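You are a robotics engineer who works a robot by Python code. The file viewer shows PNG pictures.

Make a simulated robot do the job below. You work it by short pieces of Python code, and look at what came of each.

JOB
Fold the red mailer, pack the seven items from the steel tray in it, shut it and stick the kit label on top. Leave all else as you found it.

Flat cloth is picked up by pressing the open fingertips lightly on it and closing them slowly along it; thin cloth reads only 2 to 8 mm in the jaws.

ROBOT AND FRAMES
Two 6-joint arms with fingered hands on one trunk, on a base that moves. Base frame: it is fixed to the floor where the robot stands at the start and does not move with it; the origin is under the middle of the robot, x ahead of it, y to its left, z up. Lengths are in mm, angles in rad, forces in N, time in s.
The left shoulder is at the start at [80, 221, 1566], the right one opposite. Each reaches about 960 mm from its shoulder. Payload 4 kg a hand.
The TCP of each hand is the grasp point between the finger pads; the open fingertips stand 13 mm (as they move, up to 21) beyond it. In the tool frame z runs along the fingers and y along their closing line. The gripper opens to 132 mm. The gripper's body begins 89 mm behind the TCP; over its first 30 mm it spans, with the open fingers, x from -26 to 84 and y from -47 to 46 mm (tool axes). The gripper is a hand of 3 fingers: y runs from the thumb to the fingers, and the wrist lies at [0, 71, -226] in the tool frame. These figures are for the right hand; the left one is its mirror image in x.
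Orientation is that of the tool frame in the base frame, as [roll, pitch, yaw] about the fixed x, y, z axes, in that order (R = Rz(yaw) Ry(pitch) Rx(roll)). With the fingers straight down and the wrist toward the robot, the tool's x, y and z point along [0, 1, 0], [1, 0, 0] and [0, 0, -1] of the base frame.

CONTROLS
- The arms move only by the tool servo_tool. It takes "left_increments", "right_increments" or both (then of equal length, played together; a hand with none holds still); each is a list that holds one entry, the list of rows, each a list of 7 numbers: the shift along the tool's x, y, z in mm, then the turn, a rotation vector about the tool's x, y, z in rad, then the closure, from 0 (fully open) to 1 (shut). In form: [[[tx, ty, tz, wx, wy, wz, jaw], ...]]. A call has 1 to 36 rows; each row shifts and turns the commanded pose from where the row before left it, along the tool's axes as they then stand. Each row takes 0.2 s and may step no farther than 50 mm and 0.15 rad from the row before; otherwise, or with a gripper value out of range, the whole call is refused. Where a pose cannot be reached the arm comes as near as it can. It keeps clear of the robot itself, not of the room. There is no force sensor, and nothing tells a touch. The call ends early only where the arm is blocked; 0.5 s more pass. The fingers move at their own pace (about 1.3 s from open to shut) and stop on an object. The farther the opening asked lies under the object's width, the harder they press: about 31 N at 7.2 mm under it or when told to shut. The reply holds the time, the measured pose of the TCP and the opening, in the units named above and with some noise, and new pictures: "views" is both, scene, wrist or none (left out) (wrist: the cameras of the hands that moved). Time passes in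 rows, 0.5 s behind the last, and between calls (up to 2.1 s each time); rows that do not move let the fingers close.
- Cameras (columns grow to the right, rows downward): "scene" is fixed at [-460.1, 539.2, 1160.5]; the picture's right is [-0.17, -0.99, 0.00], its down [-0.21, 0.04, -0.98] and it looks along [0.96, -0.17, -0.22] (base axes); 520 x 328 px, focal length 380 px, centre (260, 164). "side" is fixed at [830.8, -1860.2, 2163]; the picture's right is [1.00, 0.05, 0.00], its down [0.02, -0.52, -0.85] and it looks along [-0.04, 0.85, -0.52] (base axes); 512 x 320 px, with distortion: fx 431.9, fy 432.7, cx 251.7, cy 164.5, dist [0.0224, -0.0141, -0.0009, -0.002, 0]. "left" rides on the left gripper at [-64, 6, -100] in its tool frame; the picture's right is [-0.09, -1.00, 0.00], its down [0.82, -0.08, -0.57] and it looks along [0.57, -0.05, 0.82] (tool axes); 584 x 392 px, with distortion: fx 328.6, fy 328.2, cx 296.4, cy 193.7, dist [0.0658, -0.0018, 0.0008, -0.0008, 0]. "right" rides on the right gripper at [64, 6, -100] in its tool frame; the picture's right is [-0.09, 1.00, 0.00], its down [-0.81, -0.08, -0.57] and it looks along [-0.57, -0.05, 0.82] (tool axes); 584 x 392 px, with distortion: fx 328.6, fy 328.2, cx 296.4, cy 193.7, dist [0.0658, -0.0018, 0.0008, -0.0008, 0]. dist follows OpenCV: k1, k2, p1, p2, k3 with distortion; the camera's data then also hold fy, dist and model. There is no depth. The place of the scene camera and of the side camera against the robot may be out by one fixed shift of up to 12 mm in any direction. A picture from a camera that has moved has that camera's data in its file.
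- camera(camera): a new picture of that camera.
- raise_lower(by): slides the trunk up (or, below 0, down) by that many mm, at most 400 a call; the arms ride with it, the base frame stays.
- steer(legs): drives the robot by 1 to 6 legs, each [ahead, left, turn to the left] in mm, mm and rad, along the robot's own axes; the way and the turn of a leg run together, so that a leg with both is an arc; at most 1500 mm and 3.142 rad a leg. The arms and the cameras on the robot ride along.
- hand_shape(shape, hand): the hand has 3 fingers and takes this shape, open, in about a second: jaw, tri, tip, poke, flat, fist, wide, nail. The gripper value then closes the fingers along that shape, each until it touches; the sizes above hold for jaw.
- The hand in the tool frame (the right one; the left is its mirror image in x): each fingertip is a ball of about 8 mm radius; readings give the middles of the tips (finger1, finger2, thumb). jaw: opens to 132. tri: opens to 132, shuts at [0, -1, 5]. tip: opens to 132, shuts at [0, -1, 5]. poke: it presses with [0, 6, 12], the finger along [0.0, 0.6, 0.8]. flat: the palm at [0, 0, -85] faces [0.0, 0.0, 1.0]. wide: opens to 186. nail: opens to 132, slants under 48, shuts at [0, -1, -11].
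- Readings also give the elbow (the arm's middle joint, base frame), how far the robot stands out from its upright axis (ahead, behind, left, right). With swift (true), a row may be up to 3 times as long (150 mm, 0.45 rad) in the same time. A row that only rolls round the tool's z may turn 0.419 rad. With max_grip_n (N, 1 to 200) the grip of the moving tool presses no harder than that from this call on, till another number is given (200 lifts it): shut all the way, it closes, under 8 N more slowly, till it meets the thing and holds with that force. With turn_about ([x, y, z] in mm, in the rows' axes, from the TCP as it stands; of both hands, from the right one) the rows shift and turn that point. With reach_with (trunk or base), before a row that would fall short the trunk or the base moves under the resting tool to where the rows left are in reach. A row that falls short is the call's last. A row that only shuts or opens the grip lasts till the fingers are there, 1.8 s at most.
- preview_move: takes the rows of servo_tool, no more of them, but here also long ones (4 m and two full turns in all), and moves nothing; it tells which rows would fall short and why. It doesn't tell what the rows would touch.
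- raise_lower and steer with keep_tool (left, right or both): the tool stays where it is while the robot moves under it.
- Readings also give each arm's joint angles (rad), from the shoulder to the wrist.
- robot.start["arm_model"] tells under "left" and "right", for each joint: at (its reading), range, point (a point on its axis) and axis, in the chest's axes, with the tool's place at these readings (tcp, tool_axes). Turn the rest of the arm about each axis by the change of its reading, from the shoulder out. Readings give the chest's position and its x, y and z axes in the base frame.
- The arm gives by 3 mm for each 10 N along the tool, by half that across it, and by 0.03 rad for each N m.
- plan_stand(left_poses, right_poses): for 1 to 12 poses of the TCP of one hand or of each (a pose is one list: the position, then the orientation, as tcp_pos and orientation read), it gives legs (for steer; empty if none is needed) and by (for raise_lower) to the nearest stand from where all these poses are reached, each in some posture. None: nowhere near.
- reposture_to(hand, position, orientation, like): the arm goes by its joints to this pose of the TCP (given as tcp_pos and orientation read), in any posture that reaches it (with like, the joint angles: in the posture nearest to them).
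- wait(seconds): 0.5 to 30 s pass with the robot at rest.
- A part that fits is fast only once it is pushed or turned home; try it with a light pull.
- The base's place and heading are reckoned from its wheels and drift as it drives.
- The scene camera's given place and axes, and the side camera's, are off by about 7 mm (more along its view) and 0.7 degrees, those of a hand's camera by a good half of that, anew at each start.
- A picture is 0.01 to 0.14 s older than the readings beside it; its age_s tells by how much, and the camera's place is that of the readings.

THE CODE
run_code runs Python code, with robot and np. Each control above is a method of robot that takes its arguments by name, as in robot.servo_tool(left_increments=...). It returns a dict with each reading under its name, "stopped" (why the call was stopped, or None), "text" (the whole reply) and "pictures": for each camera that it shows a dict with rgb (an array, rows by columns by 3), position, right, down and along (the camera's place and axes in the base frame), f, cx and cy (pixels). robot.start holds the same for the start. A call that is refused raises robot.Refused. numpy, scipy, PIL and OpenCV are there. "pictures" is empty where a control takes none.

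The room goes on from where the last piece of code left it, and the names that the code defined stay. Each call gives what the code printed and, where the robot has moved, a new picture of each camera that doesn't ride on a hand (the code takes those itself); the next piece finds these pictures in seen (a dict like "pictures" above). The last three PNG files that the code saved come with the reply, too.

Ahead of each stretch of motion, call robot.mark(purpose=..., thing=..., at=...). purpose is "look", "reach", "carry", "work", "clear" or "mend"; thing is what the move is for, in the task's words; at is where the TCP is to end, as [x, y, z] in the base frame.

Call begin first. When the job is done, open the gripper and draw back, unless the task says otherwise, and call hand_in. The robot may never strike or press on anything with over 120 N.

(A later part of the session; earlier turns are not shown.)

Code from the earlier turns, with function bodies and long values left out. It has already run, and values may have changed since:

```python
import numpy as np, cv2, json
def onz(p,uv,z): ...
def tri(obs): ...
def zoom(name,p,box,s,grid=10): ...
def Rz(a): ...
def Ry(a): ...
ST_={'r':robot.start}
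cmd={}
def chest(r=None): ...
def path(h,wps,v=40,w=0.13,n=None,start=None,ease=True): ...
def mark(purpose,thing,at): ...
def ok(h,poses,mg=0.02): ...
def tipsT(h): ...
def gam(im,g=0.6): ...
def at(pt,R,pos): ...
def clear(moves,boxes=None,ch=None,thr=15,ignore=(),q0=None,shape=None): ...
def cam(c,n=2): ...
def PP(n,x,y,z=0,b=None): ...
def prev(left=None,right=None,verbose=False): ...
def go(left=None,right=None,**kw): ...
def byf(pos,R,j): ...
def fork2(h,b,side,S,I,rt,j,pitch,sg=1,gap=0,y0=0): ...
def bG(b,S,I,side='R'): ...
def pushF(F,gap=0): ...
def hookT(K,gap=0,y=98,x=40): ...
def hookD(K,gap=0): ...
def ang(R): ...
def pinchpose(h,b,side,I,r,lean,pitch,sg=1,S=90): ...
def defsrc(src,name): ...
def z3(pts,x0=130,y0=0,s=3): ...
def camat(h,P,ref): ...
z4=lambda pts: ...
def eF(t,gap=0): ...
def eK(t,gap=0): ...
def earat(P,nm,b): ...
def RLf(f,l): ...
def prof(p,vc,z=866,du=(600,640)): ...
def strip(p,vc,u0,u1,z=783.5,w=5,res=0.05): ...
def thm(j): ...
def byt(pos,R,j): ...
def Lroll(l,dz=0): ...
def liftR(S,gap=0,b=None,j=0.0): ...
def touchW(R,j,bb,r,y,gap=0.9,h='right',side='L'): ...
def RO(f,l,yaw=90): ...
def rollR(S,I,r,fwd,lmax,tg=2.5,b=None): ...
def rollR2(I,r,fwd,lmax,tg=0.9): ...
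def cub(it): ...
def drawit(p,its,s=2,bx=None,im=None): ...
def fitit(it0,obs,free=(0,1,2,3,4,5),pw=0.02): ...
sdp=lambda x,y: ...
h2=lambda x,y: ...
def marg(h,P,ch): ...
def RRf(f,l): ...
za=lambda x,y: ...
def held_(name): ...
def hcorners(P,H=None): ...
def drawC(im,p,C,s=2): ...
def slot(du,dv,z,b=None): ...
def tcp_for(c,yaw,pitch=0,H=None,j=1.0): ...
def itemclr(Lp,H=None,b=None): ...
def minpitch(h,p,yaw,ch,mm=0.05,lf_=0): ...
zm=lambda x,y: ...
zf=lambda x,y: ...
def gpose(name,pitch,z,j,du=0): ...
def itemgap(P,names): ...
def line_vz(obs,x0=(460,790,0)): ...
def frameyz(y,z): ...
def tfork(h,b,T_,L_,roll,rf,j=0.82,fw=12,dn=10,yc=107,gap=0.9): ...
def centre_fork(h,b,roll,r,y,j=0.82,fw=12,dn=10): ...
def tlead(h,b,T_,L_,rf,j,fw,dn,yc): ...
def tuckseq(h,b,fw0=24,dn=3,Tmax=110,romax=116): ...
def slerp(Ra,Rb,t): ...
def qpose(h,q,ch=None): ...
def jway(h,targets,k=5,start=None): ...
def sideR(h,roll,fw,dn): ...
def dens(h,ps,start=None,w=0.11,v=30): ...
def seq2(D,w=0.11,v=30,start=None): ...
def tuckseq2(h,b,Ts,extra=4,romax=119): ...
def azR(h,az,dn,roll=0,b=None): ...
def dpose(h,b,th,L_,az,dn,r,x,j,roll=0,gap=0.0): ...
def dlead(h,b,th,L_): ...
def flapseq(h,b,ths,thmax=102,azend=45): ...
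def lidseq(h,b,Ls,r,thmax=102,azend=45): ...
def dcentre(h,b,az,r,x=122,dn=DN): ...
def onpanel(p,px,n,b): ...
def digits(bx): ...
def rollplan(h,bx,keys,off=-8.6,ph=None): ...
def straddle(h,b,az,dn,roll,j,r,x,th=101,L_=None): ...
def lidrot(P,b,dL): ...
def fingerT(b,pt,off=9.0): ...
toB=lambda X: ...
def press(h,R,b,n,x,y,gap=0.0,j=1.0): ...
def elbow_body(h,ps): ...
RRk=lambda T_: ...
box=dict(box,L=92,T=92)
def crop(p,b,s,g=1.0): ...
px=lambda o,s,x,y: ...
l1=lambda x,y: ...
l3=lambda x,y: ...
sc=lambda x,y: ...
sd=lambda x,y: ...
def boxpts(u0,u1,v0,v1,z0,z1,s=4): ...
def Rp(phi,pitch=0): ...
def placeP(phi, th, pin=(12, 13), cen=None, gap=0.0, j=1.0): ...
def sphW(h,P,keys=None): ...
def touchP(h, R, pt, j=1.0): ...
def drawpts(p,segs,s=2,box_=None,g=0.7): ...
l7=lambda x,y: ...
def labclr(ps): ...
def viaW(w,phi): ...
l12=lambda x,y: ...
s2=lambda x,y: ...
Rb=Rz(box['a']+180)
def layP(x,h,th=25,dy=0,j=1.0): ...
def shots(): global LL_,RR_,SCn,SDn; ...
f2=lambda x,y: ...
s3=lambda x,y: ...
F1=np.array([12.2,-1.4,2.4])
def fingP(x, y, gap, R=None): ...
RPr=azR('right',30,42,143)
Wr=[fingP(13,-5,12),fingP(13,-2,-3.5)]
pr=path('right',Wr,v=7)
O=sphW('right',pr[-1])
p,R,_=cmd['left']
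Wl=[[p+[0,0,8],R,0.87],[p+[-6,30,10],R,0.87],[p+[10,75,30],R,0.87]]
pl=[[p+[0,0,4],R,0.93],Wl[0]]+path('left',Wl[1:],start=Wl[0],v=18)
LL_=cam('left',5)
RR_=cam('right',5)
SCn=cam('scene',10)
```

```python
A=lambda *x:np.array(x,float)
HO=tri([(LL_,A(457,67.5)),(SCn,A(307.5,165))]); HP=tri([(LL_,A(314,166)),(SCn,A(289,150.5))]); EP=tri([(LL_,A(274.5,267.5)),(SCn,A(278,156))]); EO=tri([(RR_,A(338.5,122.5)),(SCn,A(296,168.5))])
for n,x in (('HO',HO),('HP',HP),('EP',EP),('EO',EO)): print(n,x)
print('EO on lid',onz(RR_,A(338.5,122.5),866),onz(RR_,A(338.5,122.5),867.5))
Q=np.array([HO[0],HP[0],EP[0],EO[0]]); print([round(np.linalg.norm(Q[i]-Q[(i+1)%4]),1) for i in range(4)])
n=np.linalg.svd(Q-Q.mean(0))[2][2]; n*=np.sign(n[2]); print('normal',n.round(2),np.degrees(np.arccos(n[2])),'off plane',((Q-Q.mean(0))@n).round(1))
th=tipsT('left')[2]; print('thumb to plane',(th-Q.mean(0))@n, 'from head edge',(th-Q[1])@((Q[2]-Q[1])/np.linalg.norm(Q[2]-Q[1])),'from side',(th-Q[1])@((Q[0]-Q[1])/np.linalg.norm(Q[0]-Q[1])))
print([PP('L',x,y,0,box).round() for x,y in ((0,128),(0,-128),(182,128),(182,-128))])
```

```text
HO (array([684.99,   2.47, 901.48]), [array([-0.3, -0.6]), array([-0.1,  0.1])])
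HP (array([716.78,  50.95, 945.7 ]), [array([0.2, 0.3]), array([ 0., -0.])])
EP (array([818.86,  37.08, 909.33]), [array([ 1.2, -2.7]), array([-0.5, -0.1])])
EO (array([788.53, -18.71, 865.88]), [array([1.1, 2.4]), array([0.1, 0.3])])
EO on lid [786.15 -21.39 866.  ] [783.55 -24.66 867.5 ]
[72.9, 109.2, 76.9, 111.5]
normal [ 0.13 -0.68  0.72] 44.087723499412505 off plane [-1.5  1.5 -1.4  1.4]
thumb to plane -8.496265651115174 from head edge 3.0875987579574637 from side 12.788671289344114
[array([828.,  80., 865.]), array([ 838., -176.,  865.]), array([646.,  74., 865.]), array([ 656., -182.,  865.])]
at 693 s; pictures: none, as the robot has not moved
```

```python
p0=dict(RR_); p0['position']=RR_['position']+[0.3,0.5,3.2]
print('far corner before release',onz(p0,f2(370,1125),866.5),onz(p0,f2(465,988),866.5))
chL=chest()
def RL(yaw,th,pitch): return Rb@Ry(th)@Rz(180+yaw)@Rp(16,pitch)
def thumbP(c,R,j): return [at(thm(j),R,c),R,j]
RP_=[at(F1,RPr,[745,-35,874]),RPr,1.0]; RS=np.vstack(list(sphW('right',RP_).values()))
for j in (0.87,0.5,0.2):
  for yaw in (0,20,40):
    for th in (25,10,0):
      for pitch in (0,12,24):
        R=RL(yaw,th,pitch); P=thumbP([690,0,900],R,j); O=sphW('left',P); S=np.vstack(list(O.values()))
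        on=(S[:,0]>641-S[:,3])&(S[:,1]<88+S[:,3]); low=(S[on,2]-S[on,3]).min()-866.5
        zc=900-low+3; P=thumbP([690,0,zc],R,j); S=np.vstack(list(sphW('left',P).values()))
        d=(np.linalg.norm(S[:,None,:3]-RS[None,:,:3],axis=2)-S[:,3:]-RS[:,3]).min()
        e,m,q=marg('left',P,chL)
        if e<1 and m>0.05 and zc<890 and d>8: print(j,yaw,th,pitch,'tip z',round(zc),'right',round(d),'margin',round(m,2),P[0].round())
```

```text
far corner before release [800.27 -84.82 866.5 ] [767.86 -77.39 866.5 ]
0.5 20 25 0 tip z 888 right 19 margin 0.16 [705.   4. 927.]
0.5 20 10 12 tip z 888 right 14 margin 0.08 [700.  -4. 929.]
0.5 40 25 0 tip z 887 right 14 margin 0.09 [705.   3. 926.]
0.5 40 10 12 tip z 887 right 11 margin 0.06 [701.  -2. 928.]
0.2 0 25 0 tip z 883 right 28 margin 0.11 [715.   5. 940.]
0.2 0 10 0 tip z 886 right 27 margin 0.24 [699.   4. 947.]
0.2 0 0 0 tip z 888 right 26 margin 0.31 [689.   4. 950.]
0.2 0 0 12 tip z 882 right 29 margin 0.12 [693.  -8. 943.]
0.2 20 25 0 tip z 881 right 29 margin 0.13 [714.   4. 938.]
0.2 20 10 0 tip z 884 right 28 margin 0.21 [698.   4. 945.]
0.2 20 10 12 tip z 880 right 29 margin 0.05 [706.  -7. 939.]
0.2 20 0 0 tip z 888 right 26 margin 0.18 [688.   3. 950.]
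0.2 20 0 12 tip z 882 right 29 margin 0.21 [696.  -7. 943.]
0.2 40 25 0 tip z 879 right 30 margin 0.06 [713.   3. 936.]
0.2 40 10 0 tip z 883 right 28 margin 0.18 [697.   3. 945.]
0.2 40 0 0 tip z 888 right 26 margin 0.17 [687.   2. 950.]
0.2 40 0 12 tip z 882 right 29 margin 0.2 [698.  -5. 943.]
at 693 s; pictures: none, as the robot has not moved
```

```python
c_now=cmd['left'][0]+cmd['left'][1]@thm(cmd['left'][2]); print(c_now)
RE=RL(8,15,4); cE=np.array([690,4,883.]); jE=0.15
R_now=cmd['left'][1]; j_now=cmd['left'][2]
def spat(t):
    tz=1-(1-t)**1.3
    c=c_now+(cE-c_now)*[t,t**1.3,tz]; return thumbP(c,slerp(R_now,RE,t),j_now+(jE-j_now)*t)
allp=[spat(t) for t in np.linspace(0,1,17)[1:]]
print(ok('left',allp,mg=0.0))
Wr=[fingP(13,-2,12),fingP(30,6,30)]
pr=path('right',Wr,n=8)
clear(dict(left=allp,right=pr),[box],thr=20,ignore=('DL','SL','sL','IL','KL','K','KR'))
print(prev(left=allp[:8],right=pr))
mark('mend','kit label',allp[-1][0])
go(left=allp[:8],right=pr,force=True)
print(tipsT('left')[2])
shots()
```

```text
[713.59  50.09 929.9 ]
True
r.f1tip-L 2@0 | l.th-L 7@15 | r.thtip-L 8@0 | r.th-L 8@0 | l.thtip-L 9@15 | l.th-DR 11@10 | l.th-sR 13@9 | l.th-IR 13@9 | l.th-FR 15@9 | l.th-SR 15@7 | r.f2tip-L 16@0 | r.f1-L 17@0 | l.th-T 19@15
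{'left': ('miss 0.0 margin 0.03', [-0.38, 0.15, 0.0, 2.24, 0.63, -1.88, -0.28]), 'right': ('miss 0.0 margin 0.12', [0.09, 0.25, 0.0, 2.28, 0.09, -1.89, -1.81])}
True
{"left joints allow a turn about the tool's z of": [2.269, -3.491], "right joints allow a turn about the tool's z of": [0.175, -1.222]}
left [715.7  34.3 943.4] err [ 0.6 -0.1  2.1] rot [-0.  -0.1 -0. ] gap 67.1 q [-0.25  0.16  0.    2.2   0.8  -1.93 -0.33]
right [776.7 -42.1 912.7] err [-0.   0.1 -1.3] rot [0.3 0.  0. ] gap 0.0 q [ 0.09  0.24  0.    2.3   0.09 -1.89 -1.8 ]
t 695.1 chest [ 231.6  112.8 1191.8] stopped None
[701.83  31.06 901.01]
at 696 s; pictures: scene, side, c1.png, c2.png
```

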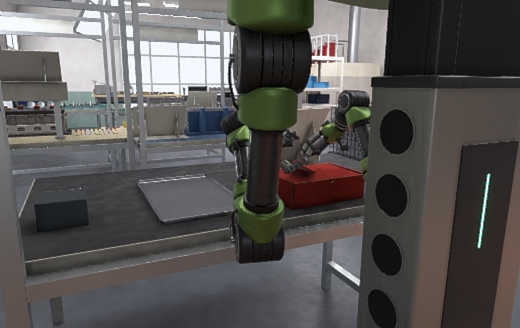

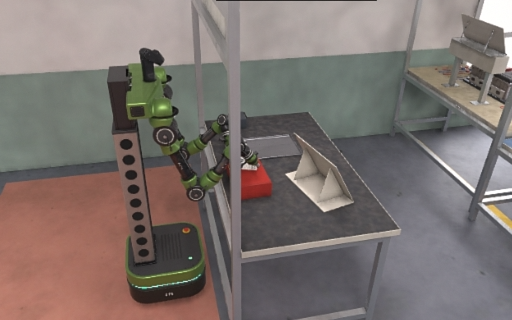

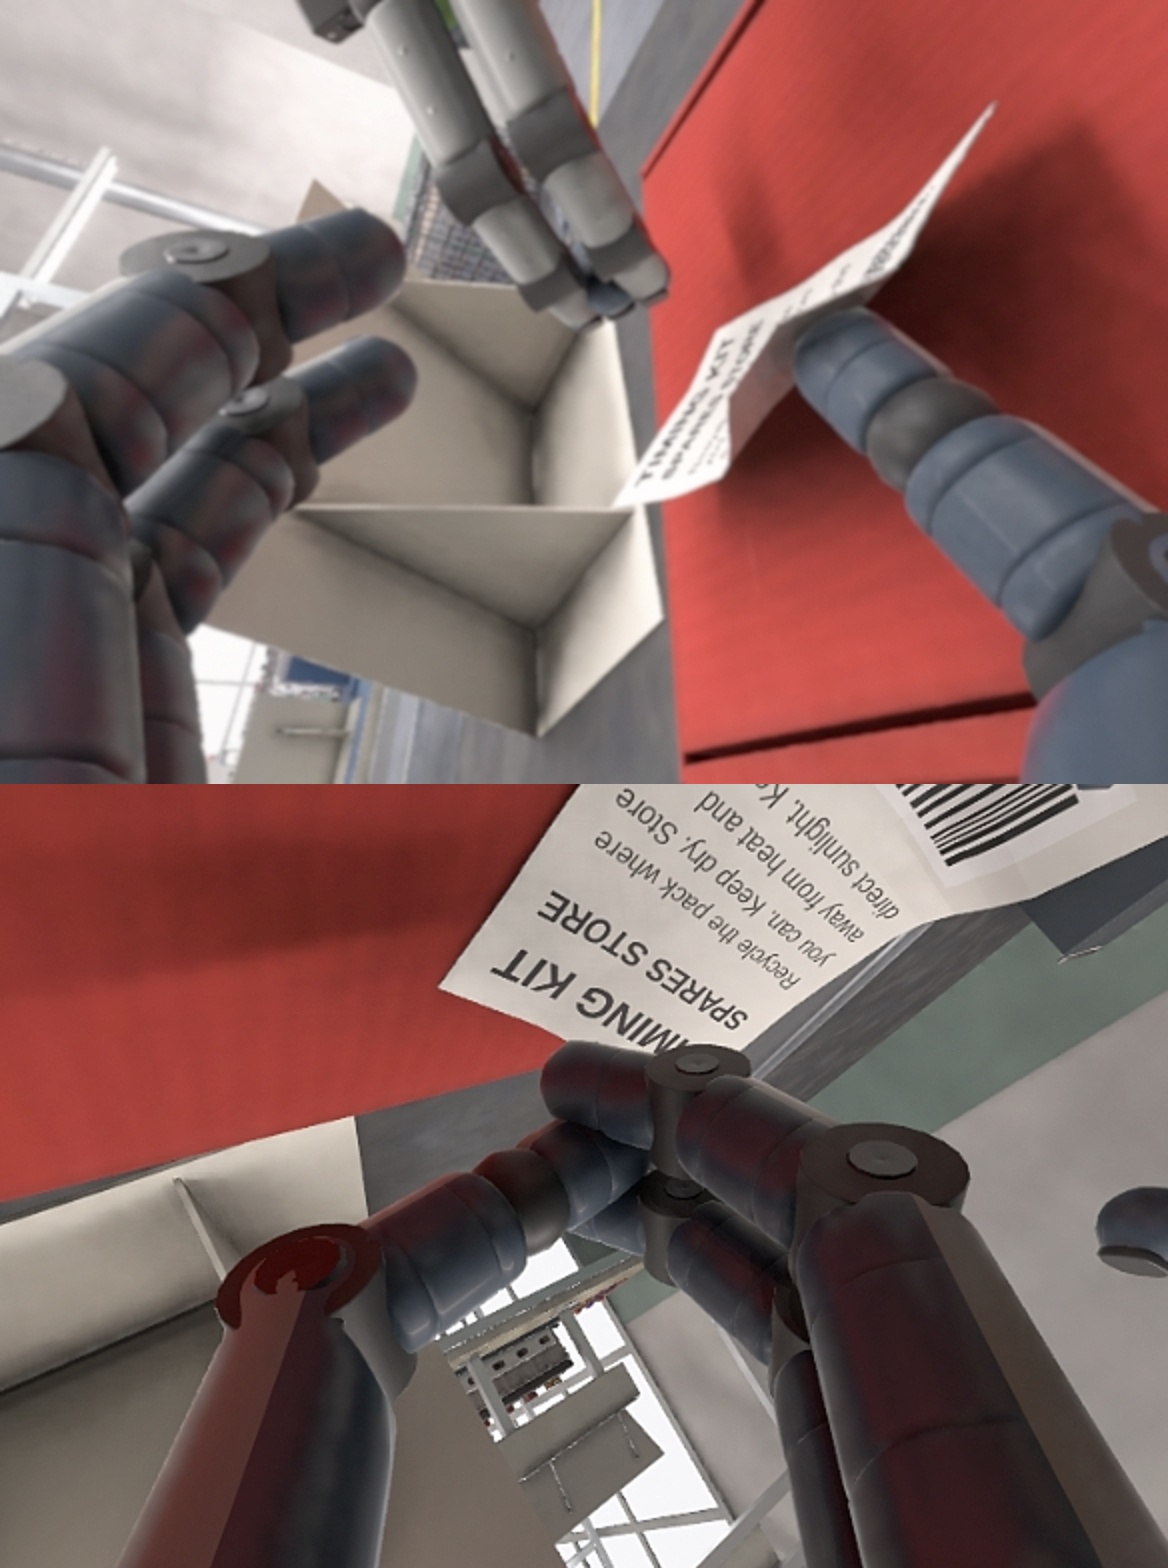

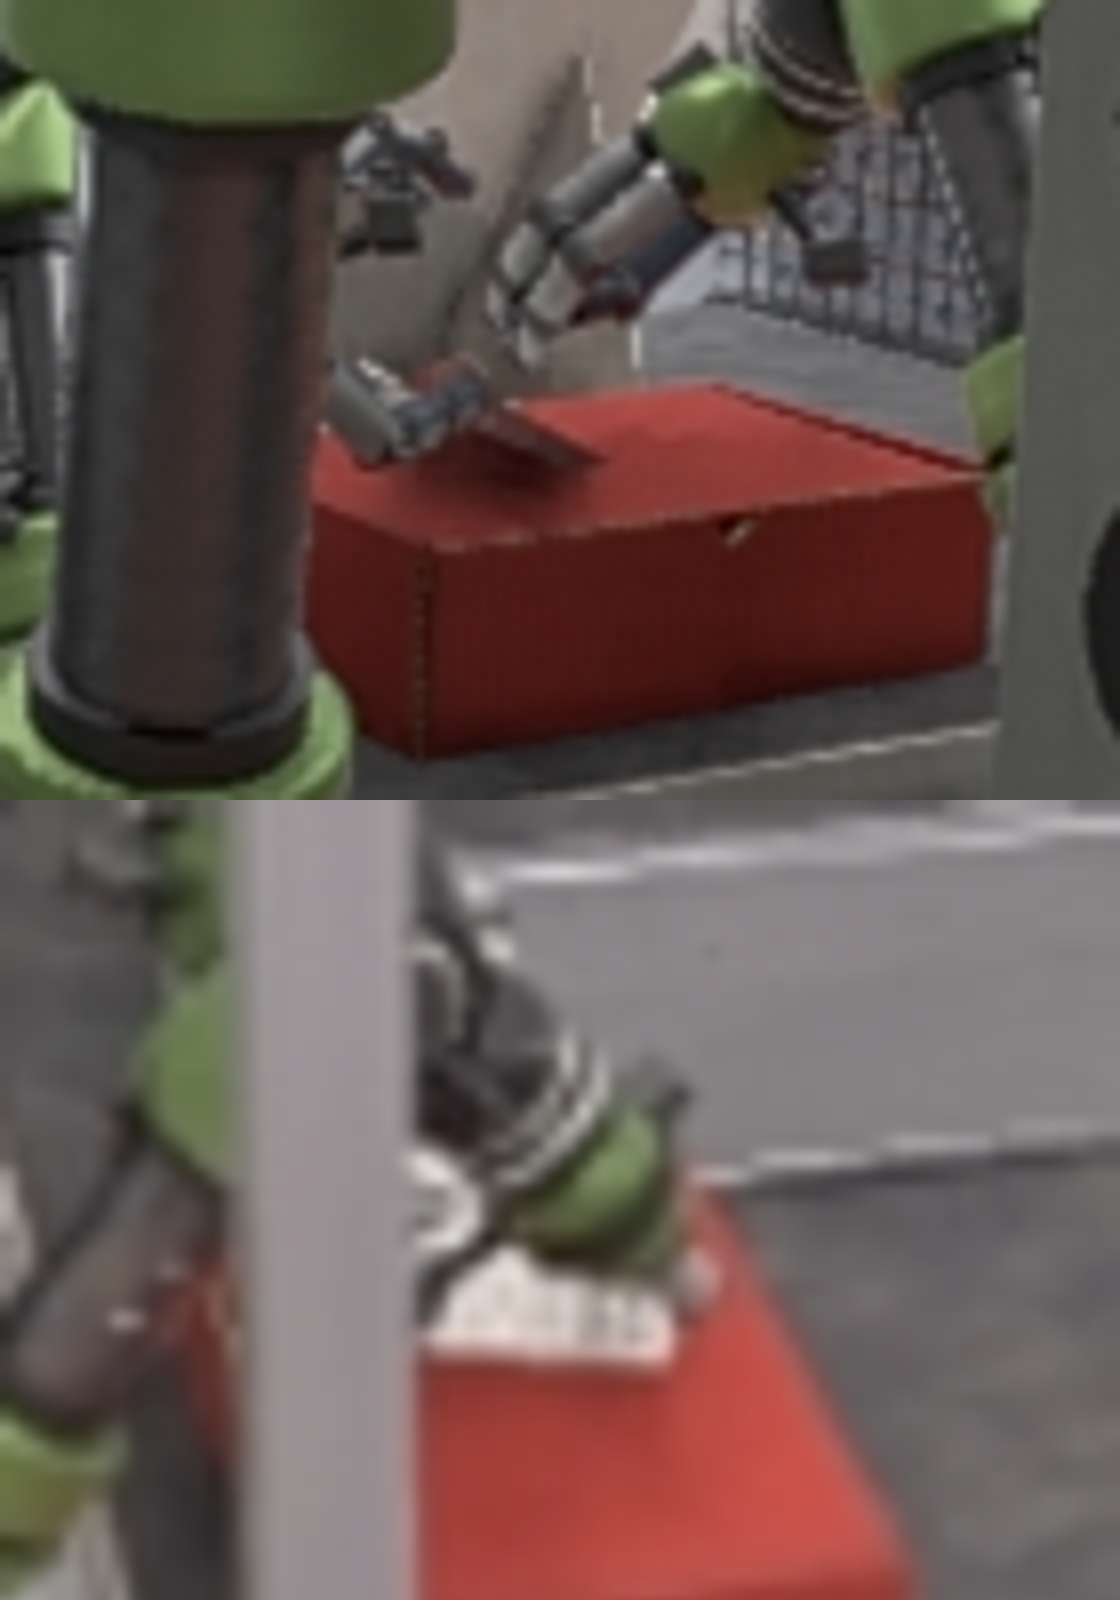

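```python
LL_=cam('left',5); RR_=cam('right',5); SCn=cam('scene',10)
zoom('d1.png',dict(rgb=gam(LL_['rgb'],0.8)),(295,40,515,265),5)
zoom('d2.png',dict(rgb=gam(SCn['rgb'],0.7)),(272,140,322,185),20)
zoom('d3.png',dict(rgb=gam(RR_['rgb'],0.9)),(200,0,584,160),3)
print('EO',onz(RR_,f2(440,988),866.5),tri([(RR_,f2(440,988)),(LL_,f2(718,330))]))
print('HO',tri([(LL_,f2(995,102)),(SCn,s3(603,462))]))
print(tipsT('left'),ST_['r']['left_fingertips'])
```

```text
EO [783.84 -49.56 866.5 ] (array([787.2 , -47.35, 864.18]), [array([0.1, 0.7]), array([ 0.4, -0.1])])
HO (array([678.14, -21.69, 878.06]), [array([0.6, 1.1]), array([ 0.1, -0.1])])
[[720.82  24.81 984.07]
 [741.68  34.16 976.13]
 [701.83  31.06 901.01]] [[-12.2, 40.0, 4.6], [12.0, 39.8, 4.3], [0.4, -44.5, 4.4]]
at 696 s; pictures: d1.png, d2.png, d3.png
```

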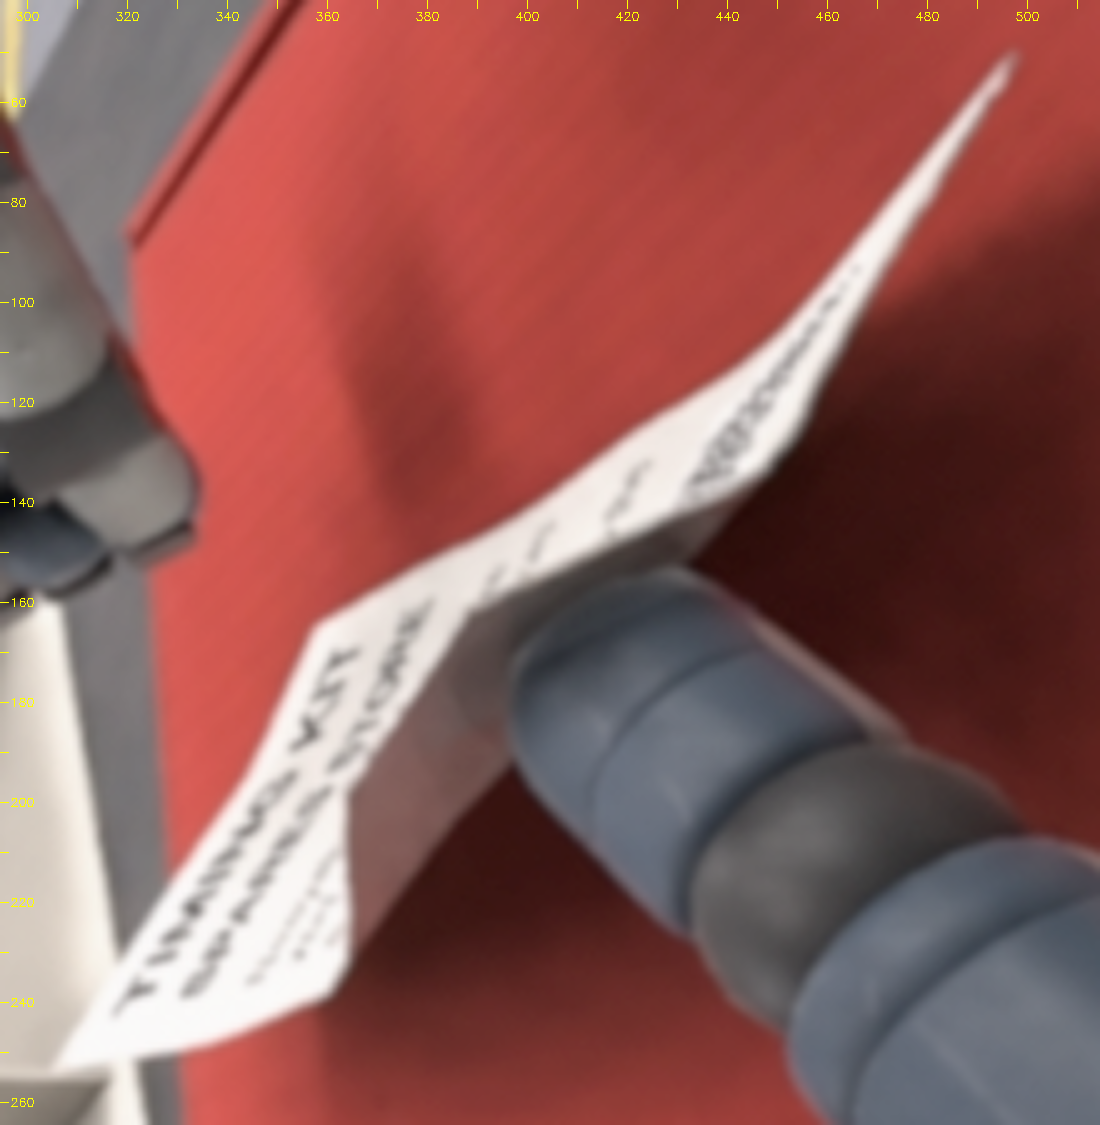

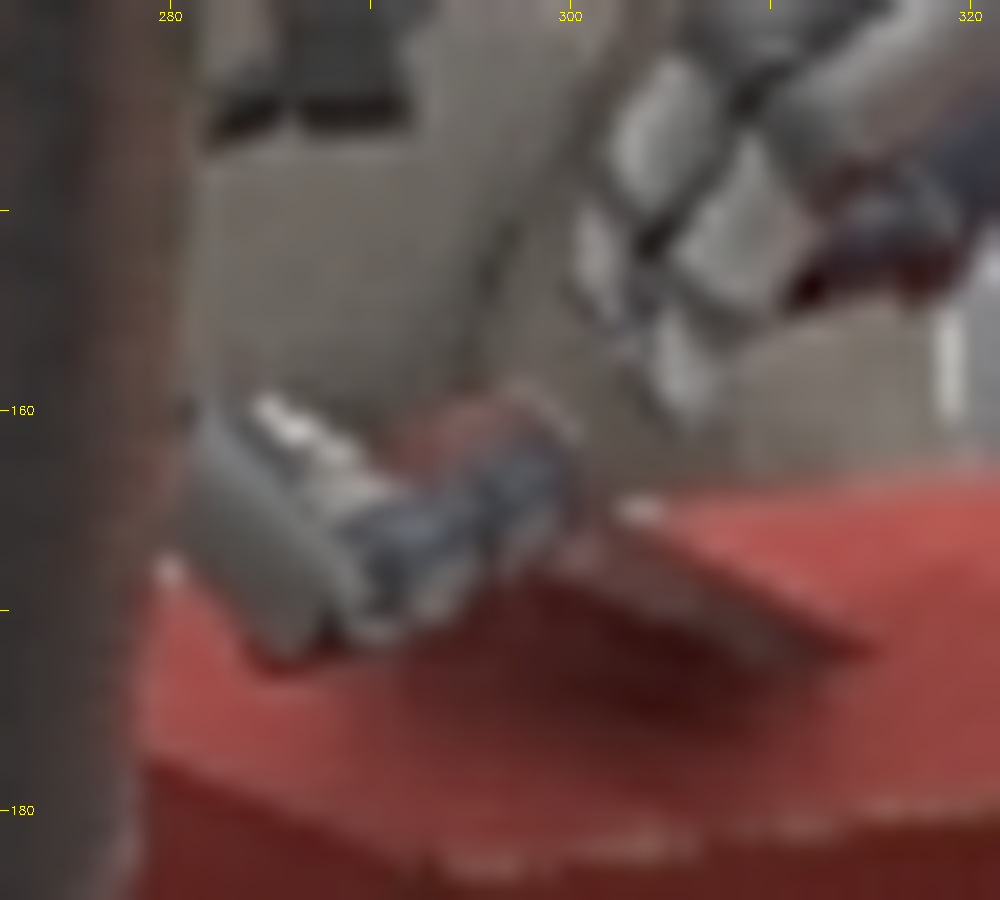

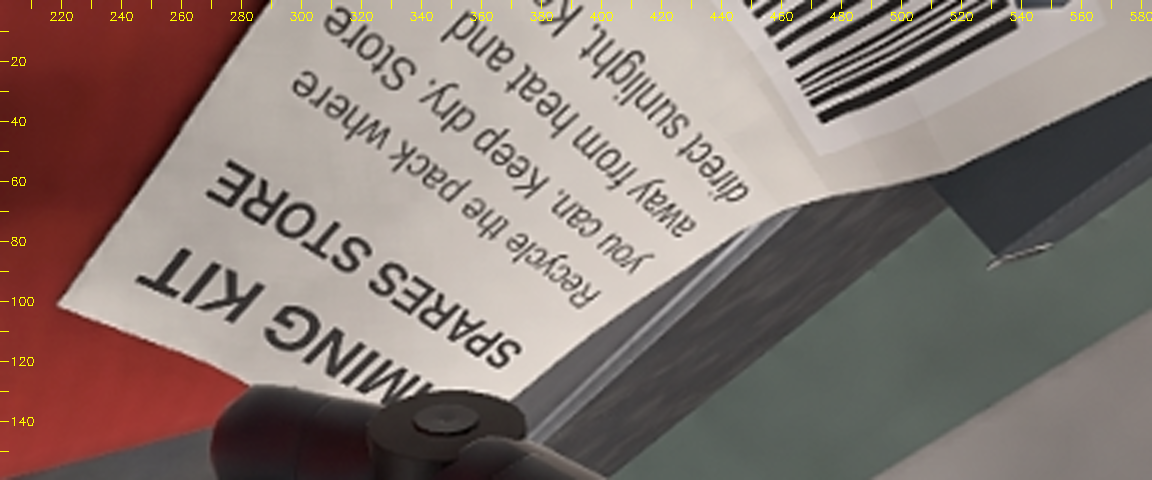

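```python
c_now=cmd['left'][0]+cmd['left'][1]@thm(cmd['left'][2]); R_now=cmd['left'][1]; j_now=cmd['left'][2]
RE=RL(16,15,4); cE=np.array([692,-20,882.]); jE=0.15
def spat(t):
    c=c_now+(cE-c_now)*[t,1-(1-t)**1.4,t**1.3]; return thumbP(c,slerp(R_now,RE,t),j_now+(jE-j_now)*t**1.3)
allp=[spat(t) for t in np.linspace(0,1,9)[1:]]
print(ok('left',allp,mg=0.0))
clear(dict(left=allp),[box],thr=30,ignore=('DL','SL','sL','IL','KL','K','KR','DR','sR','IR','FR','SR'))
O=sphW('left',allp[-1]); print({k:round((v[:,2]-v[:,3]).min()-866.5) for k,v in O.items()})
assert prev(left=allp)
mark('mend','kit label',allp[-1][0])
go(left=allp)
print(tipsT('left')[2])
shots()
```

```text
True
l.th-L 7@7 | l.thtip-L 9@7 | l.th-T 16@7 | l.arm-right arm 18@6 | l.th-F 21@7 | l.thtip-T 27@7
{'left': ('miss 0.0 margin 0.10', [-0.51, 0.16, 0.0, 2.26, 0.45, -1.83, -0.12])}
{'f1tip': 133, 'f1': 118, 'f2tip': 128, 'f2': 112, 'thtip': 7, 'th': 5, 'palm': 53, 'cam': 99, 'neck': 99}
{"left joints allow a turn about the tool's z of": [2.618, -3.142]}
left [709.5 -18.8 945.8] err [0.4 1.  0.9] rot [ 0.3 -0.1 -0. ] gap 115.5 q [-0.51  0.16  0.    2.28  0.45 -1.85 -0.12]
right [776.6 -41.6 912.8] err [-0.2  0.7 -1.2] rot [0.3 0.  0. ] gap 0.0 q [ 0.09  0.24  0.    2.3   0.09 -1.89 -1.8 ]
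t 697.8 chest [ 231.4  113.2 1191.8] stopped None
[691.36 -18.75 878.57]
at 698 s; pictures: scene, side, c1.png, c2.png
```

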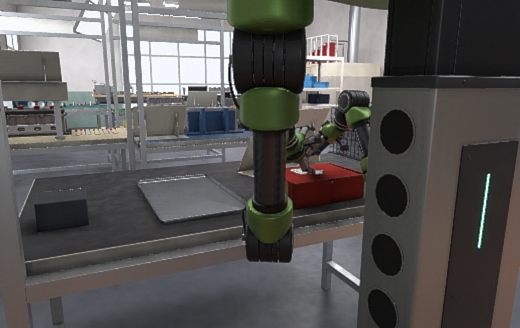

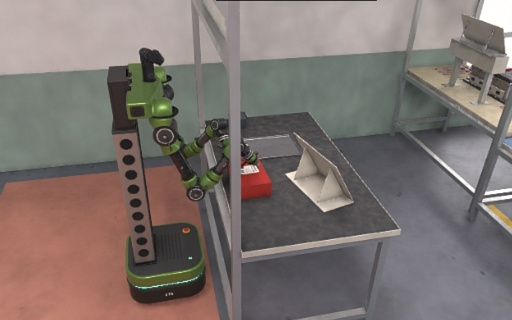

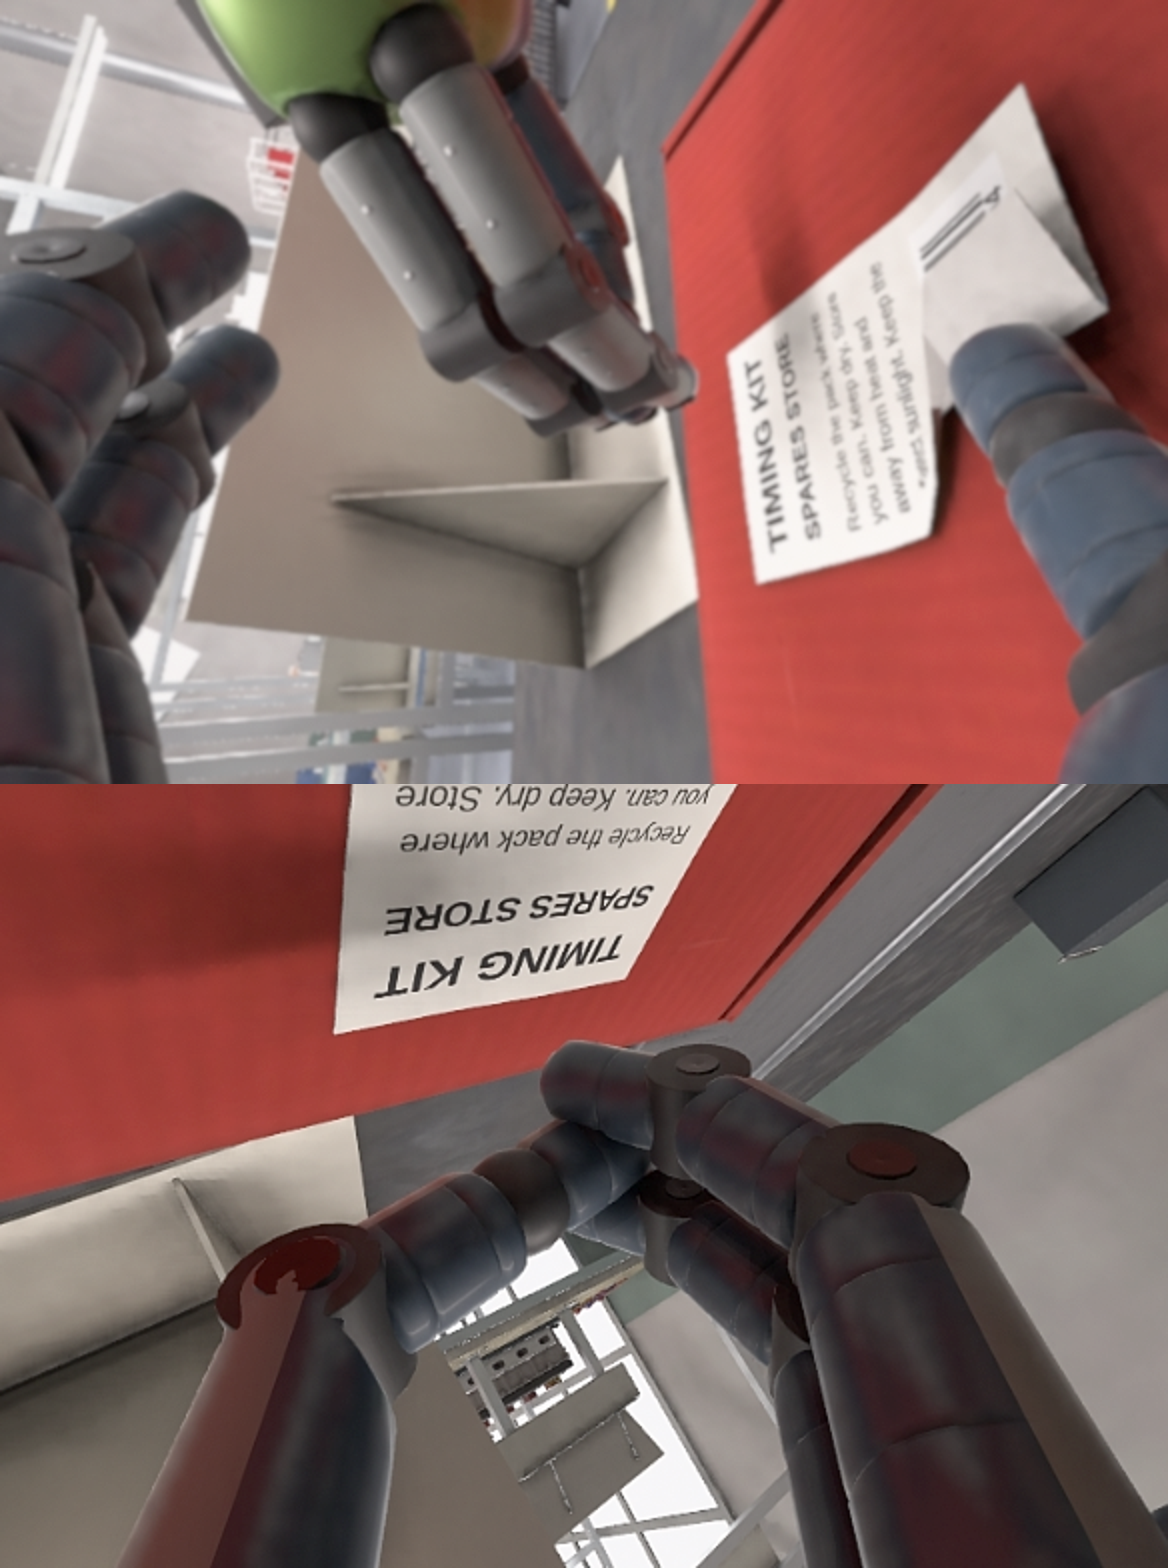

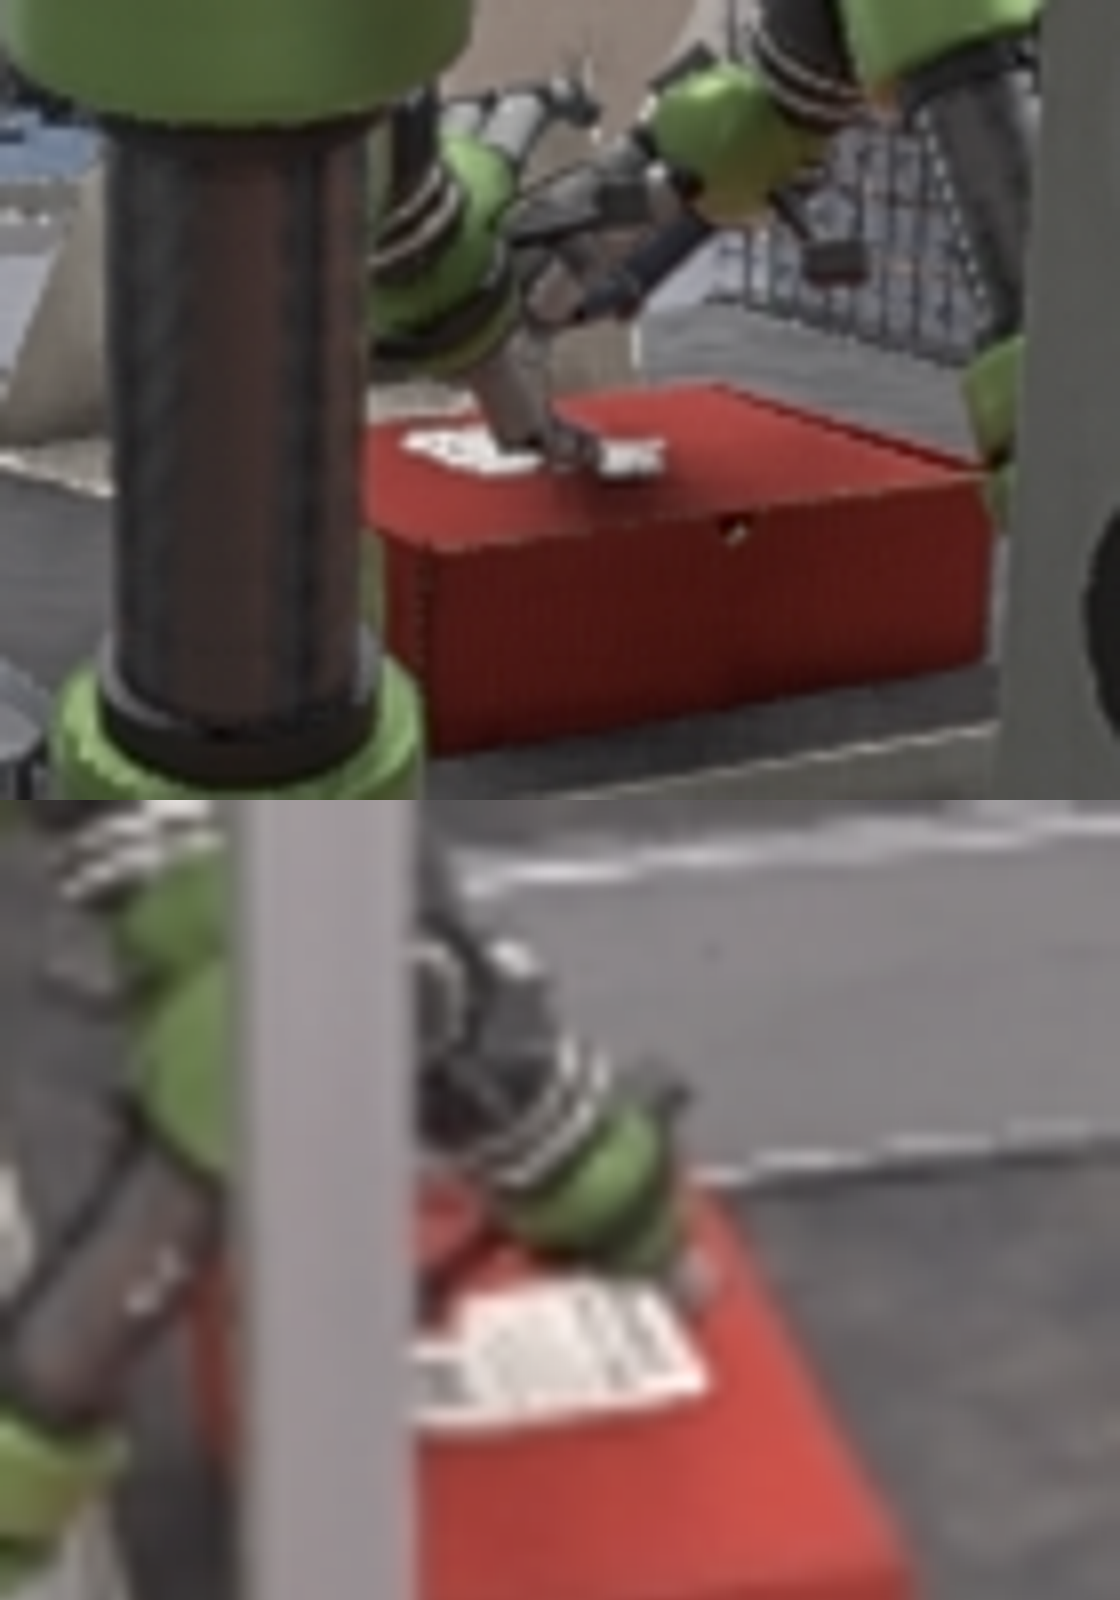

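```python
LL_=cam('left',5); RR_=cam('right',5); SCn=cam('scene',10); SDn=cam('side',8)
zoom('d1.png',dict(rgb=gam(LL_['rgb'],0.9)),(350,30,584,305),5)
zoom('d2.png',dict(rgb=gam(SCn['rgb'],0.7)),(283,155,333,185),20)
EO=tri([(RR_,f2(333,1033)),(LL_,f2(727,353))]); EP=tri([(RR_,f2(626,979)),(LL_,f2(757,584))]); print(EO,EP)
print('on lid',[onz(LL_,f2(*q),866.5).round(1) for q in ((727,353),(757,584),(930,535),(938,415),(910,205),(1021,84),(1108,308))])
print(tri([(LL_,f2(1021,84)),(SCn,s3(665,440))]))
print(tipsT('left'),LL_['position'])
```

```text
(array([797.49, -68.  , 864.74]), [array([0.7, 2.3]), array([ 1.3, -0.2])]) (array([791.74,   9.25, 865.41]), [array([0.3, 1.6]), array([ 1.4, -0.1])])
on lid [array([796.5, -67.2, 866.5]), array([791.6,   9.3, 866.5]), array([727.4,   3.1, 866.5]), array([719.5, -21.3, 866.5]), array([716. , -72.7, 866.5]), array([686.9, -81.2, 866.5]), array([683.5, -29.5, 866.5])]
(array([676.66, -56.06, 886.46]), [array([ 1.7, 21.3]), array([ 1.9, -0.9])])
[[ 720.82  -33.15 1008.26]
 [ 741.22  -20.36 1003.02]
 [ 691.36  -18.75  878.57]] [618.8   22.77 985.82]
at 698 s; pictures: d1.png, d2.png
```

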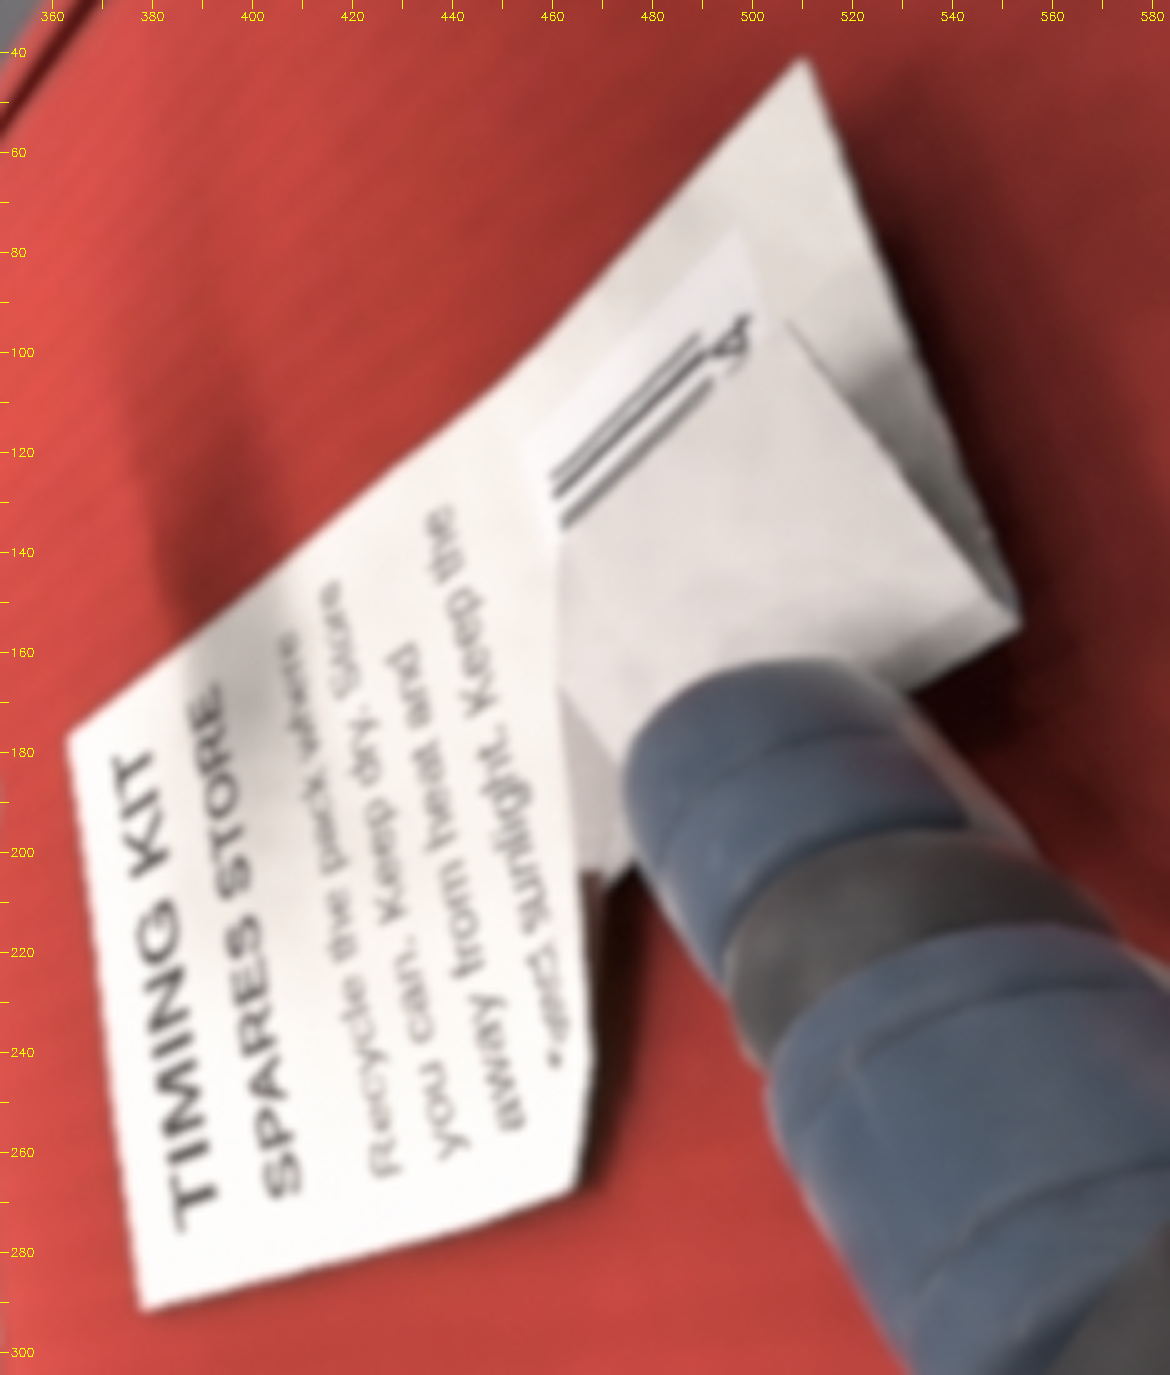

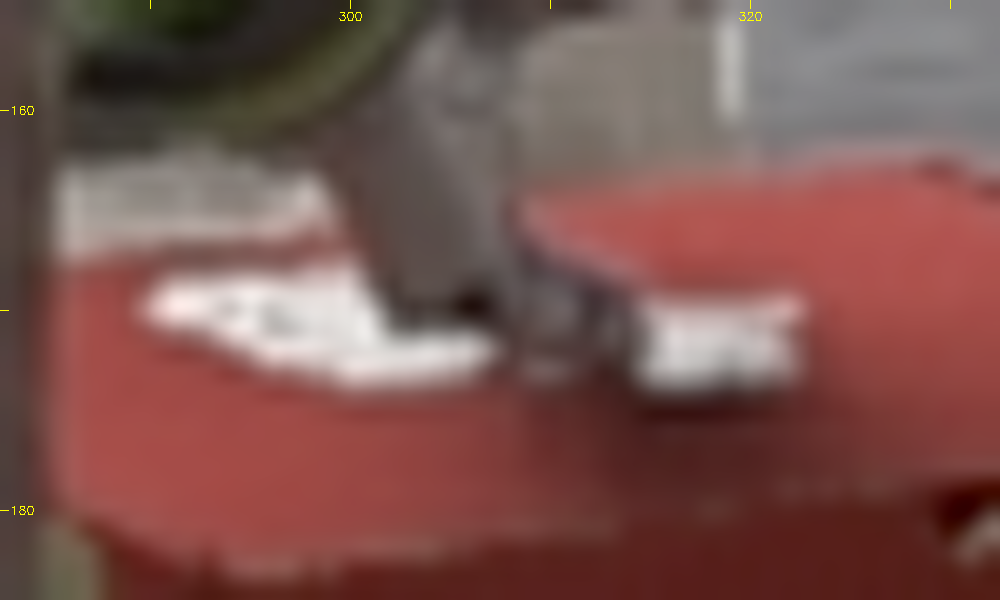

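```python
LE=np.array([794.3,-29.0,866.5]); Rl=Rz(3.9)
def labP(x,y,gap,R=None):
    R=RPr if R is None else R
    return [at(F1,R,LE+Rl@np.array([-x,y,gap+8])),R,1.0]
Wr=[labP(40,0,10),labP(42,0,-4.5)]
pr=path('right',Wr,v=7)
clear(dict(right=pr),[box],thr=30,ignore=('DL','DR','SL','sL','IL','KL','K','KR','FL','F','T','FR','SR','sR','IR'))
assert ok('right',pr)
mark('work','kit label',Wr[-1][0])
go(right=pr)
print(tipsT('right'),ST_['r']['right_fingertips'])
shots()
```

```text
r.f1tip-L -2@7 | r.thtip-L 4@7 | r.th-L 4@7 | l.th-L 7@7 | l.thtip-L 9@7 | r.f2tip-L 12@7 | r.f1-L 13@7 | l.arm-right arm 19@2 | r.f2-L 27@7 | r.cam-L 28@7
{'right': ('miss 0.0 margin 0.12', [0.06, 0.14, 0.0, 2.3, 0.07, -1.8, -1.79])}
{"right joints allow a turn about the tool's z of": [0.175, -1.047]}
left [710.2 -20.3 946.8] err [ 1.1 -0.5  1.9] rot [ 0.1 -0.   0. ] gap 114.4 q [-0.51  0.16  0.    2.27  0.45 -1.84 -0.12]
right [760.6 -30.4 883.3] err [ 0.2 -0.3  3.8] rot [ 0.4 -0.3 -0. ] gap 0.0 q [ 0.06  0.14  0.    2.32  0.08 -1.8  -1.79]
t 700.2 chest [ 229.6  113.3 1192.1] stopped None
[[751.75 -30.62 874.32]
 [771.81 -30.51 888.43]
 [760.25 -30.02 884.28]] [[12.3, 0.4, 2.7], [-11.8, -3.6, 0.5], [-0.4, 0.9, -0.5]]
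at 700 s; pictures: scene, side, c1.png, c2.png
```

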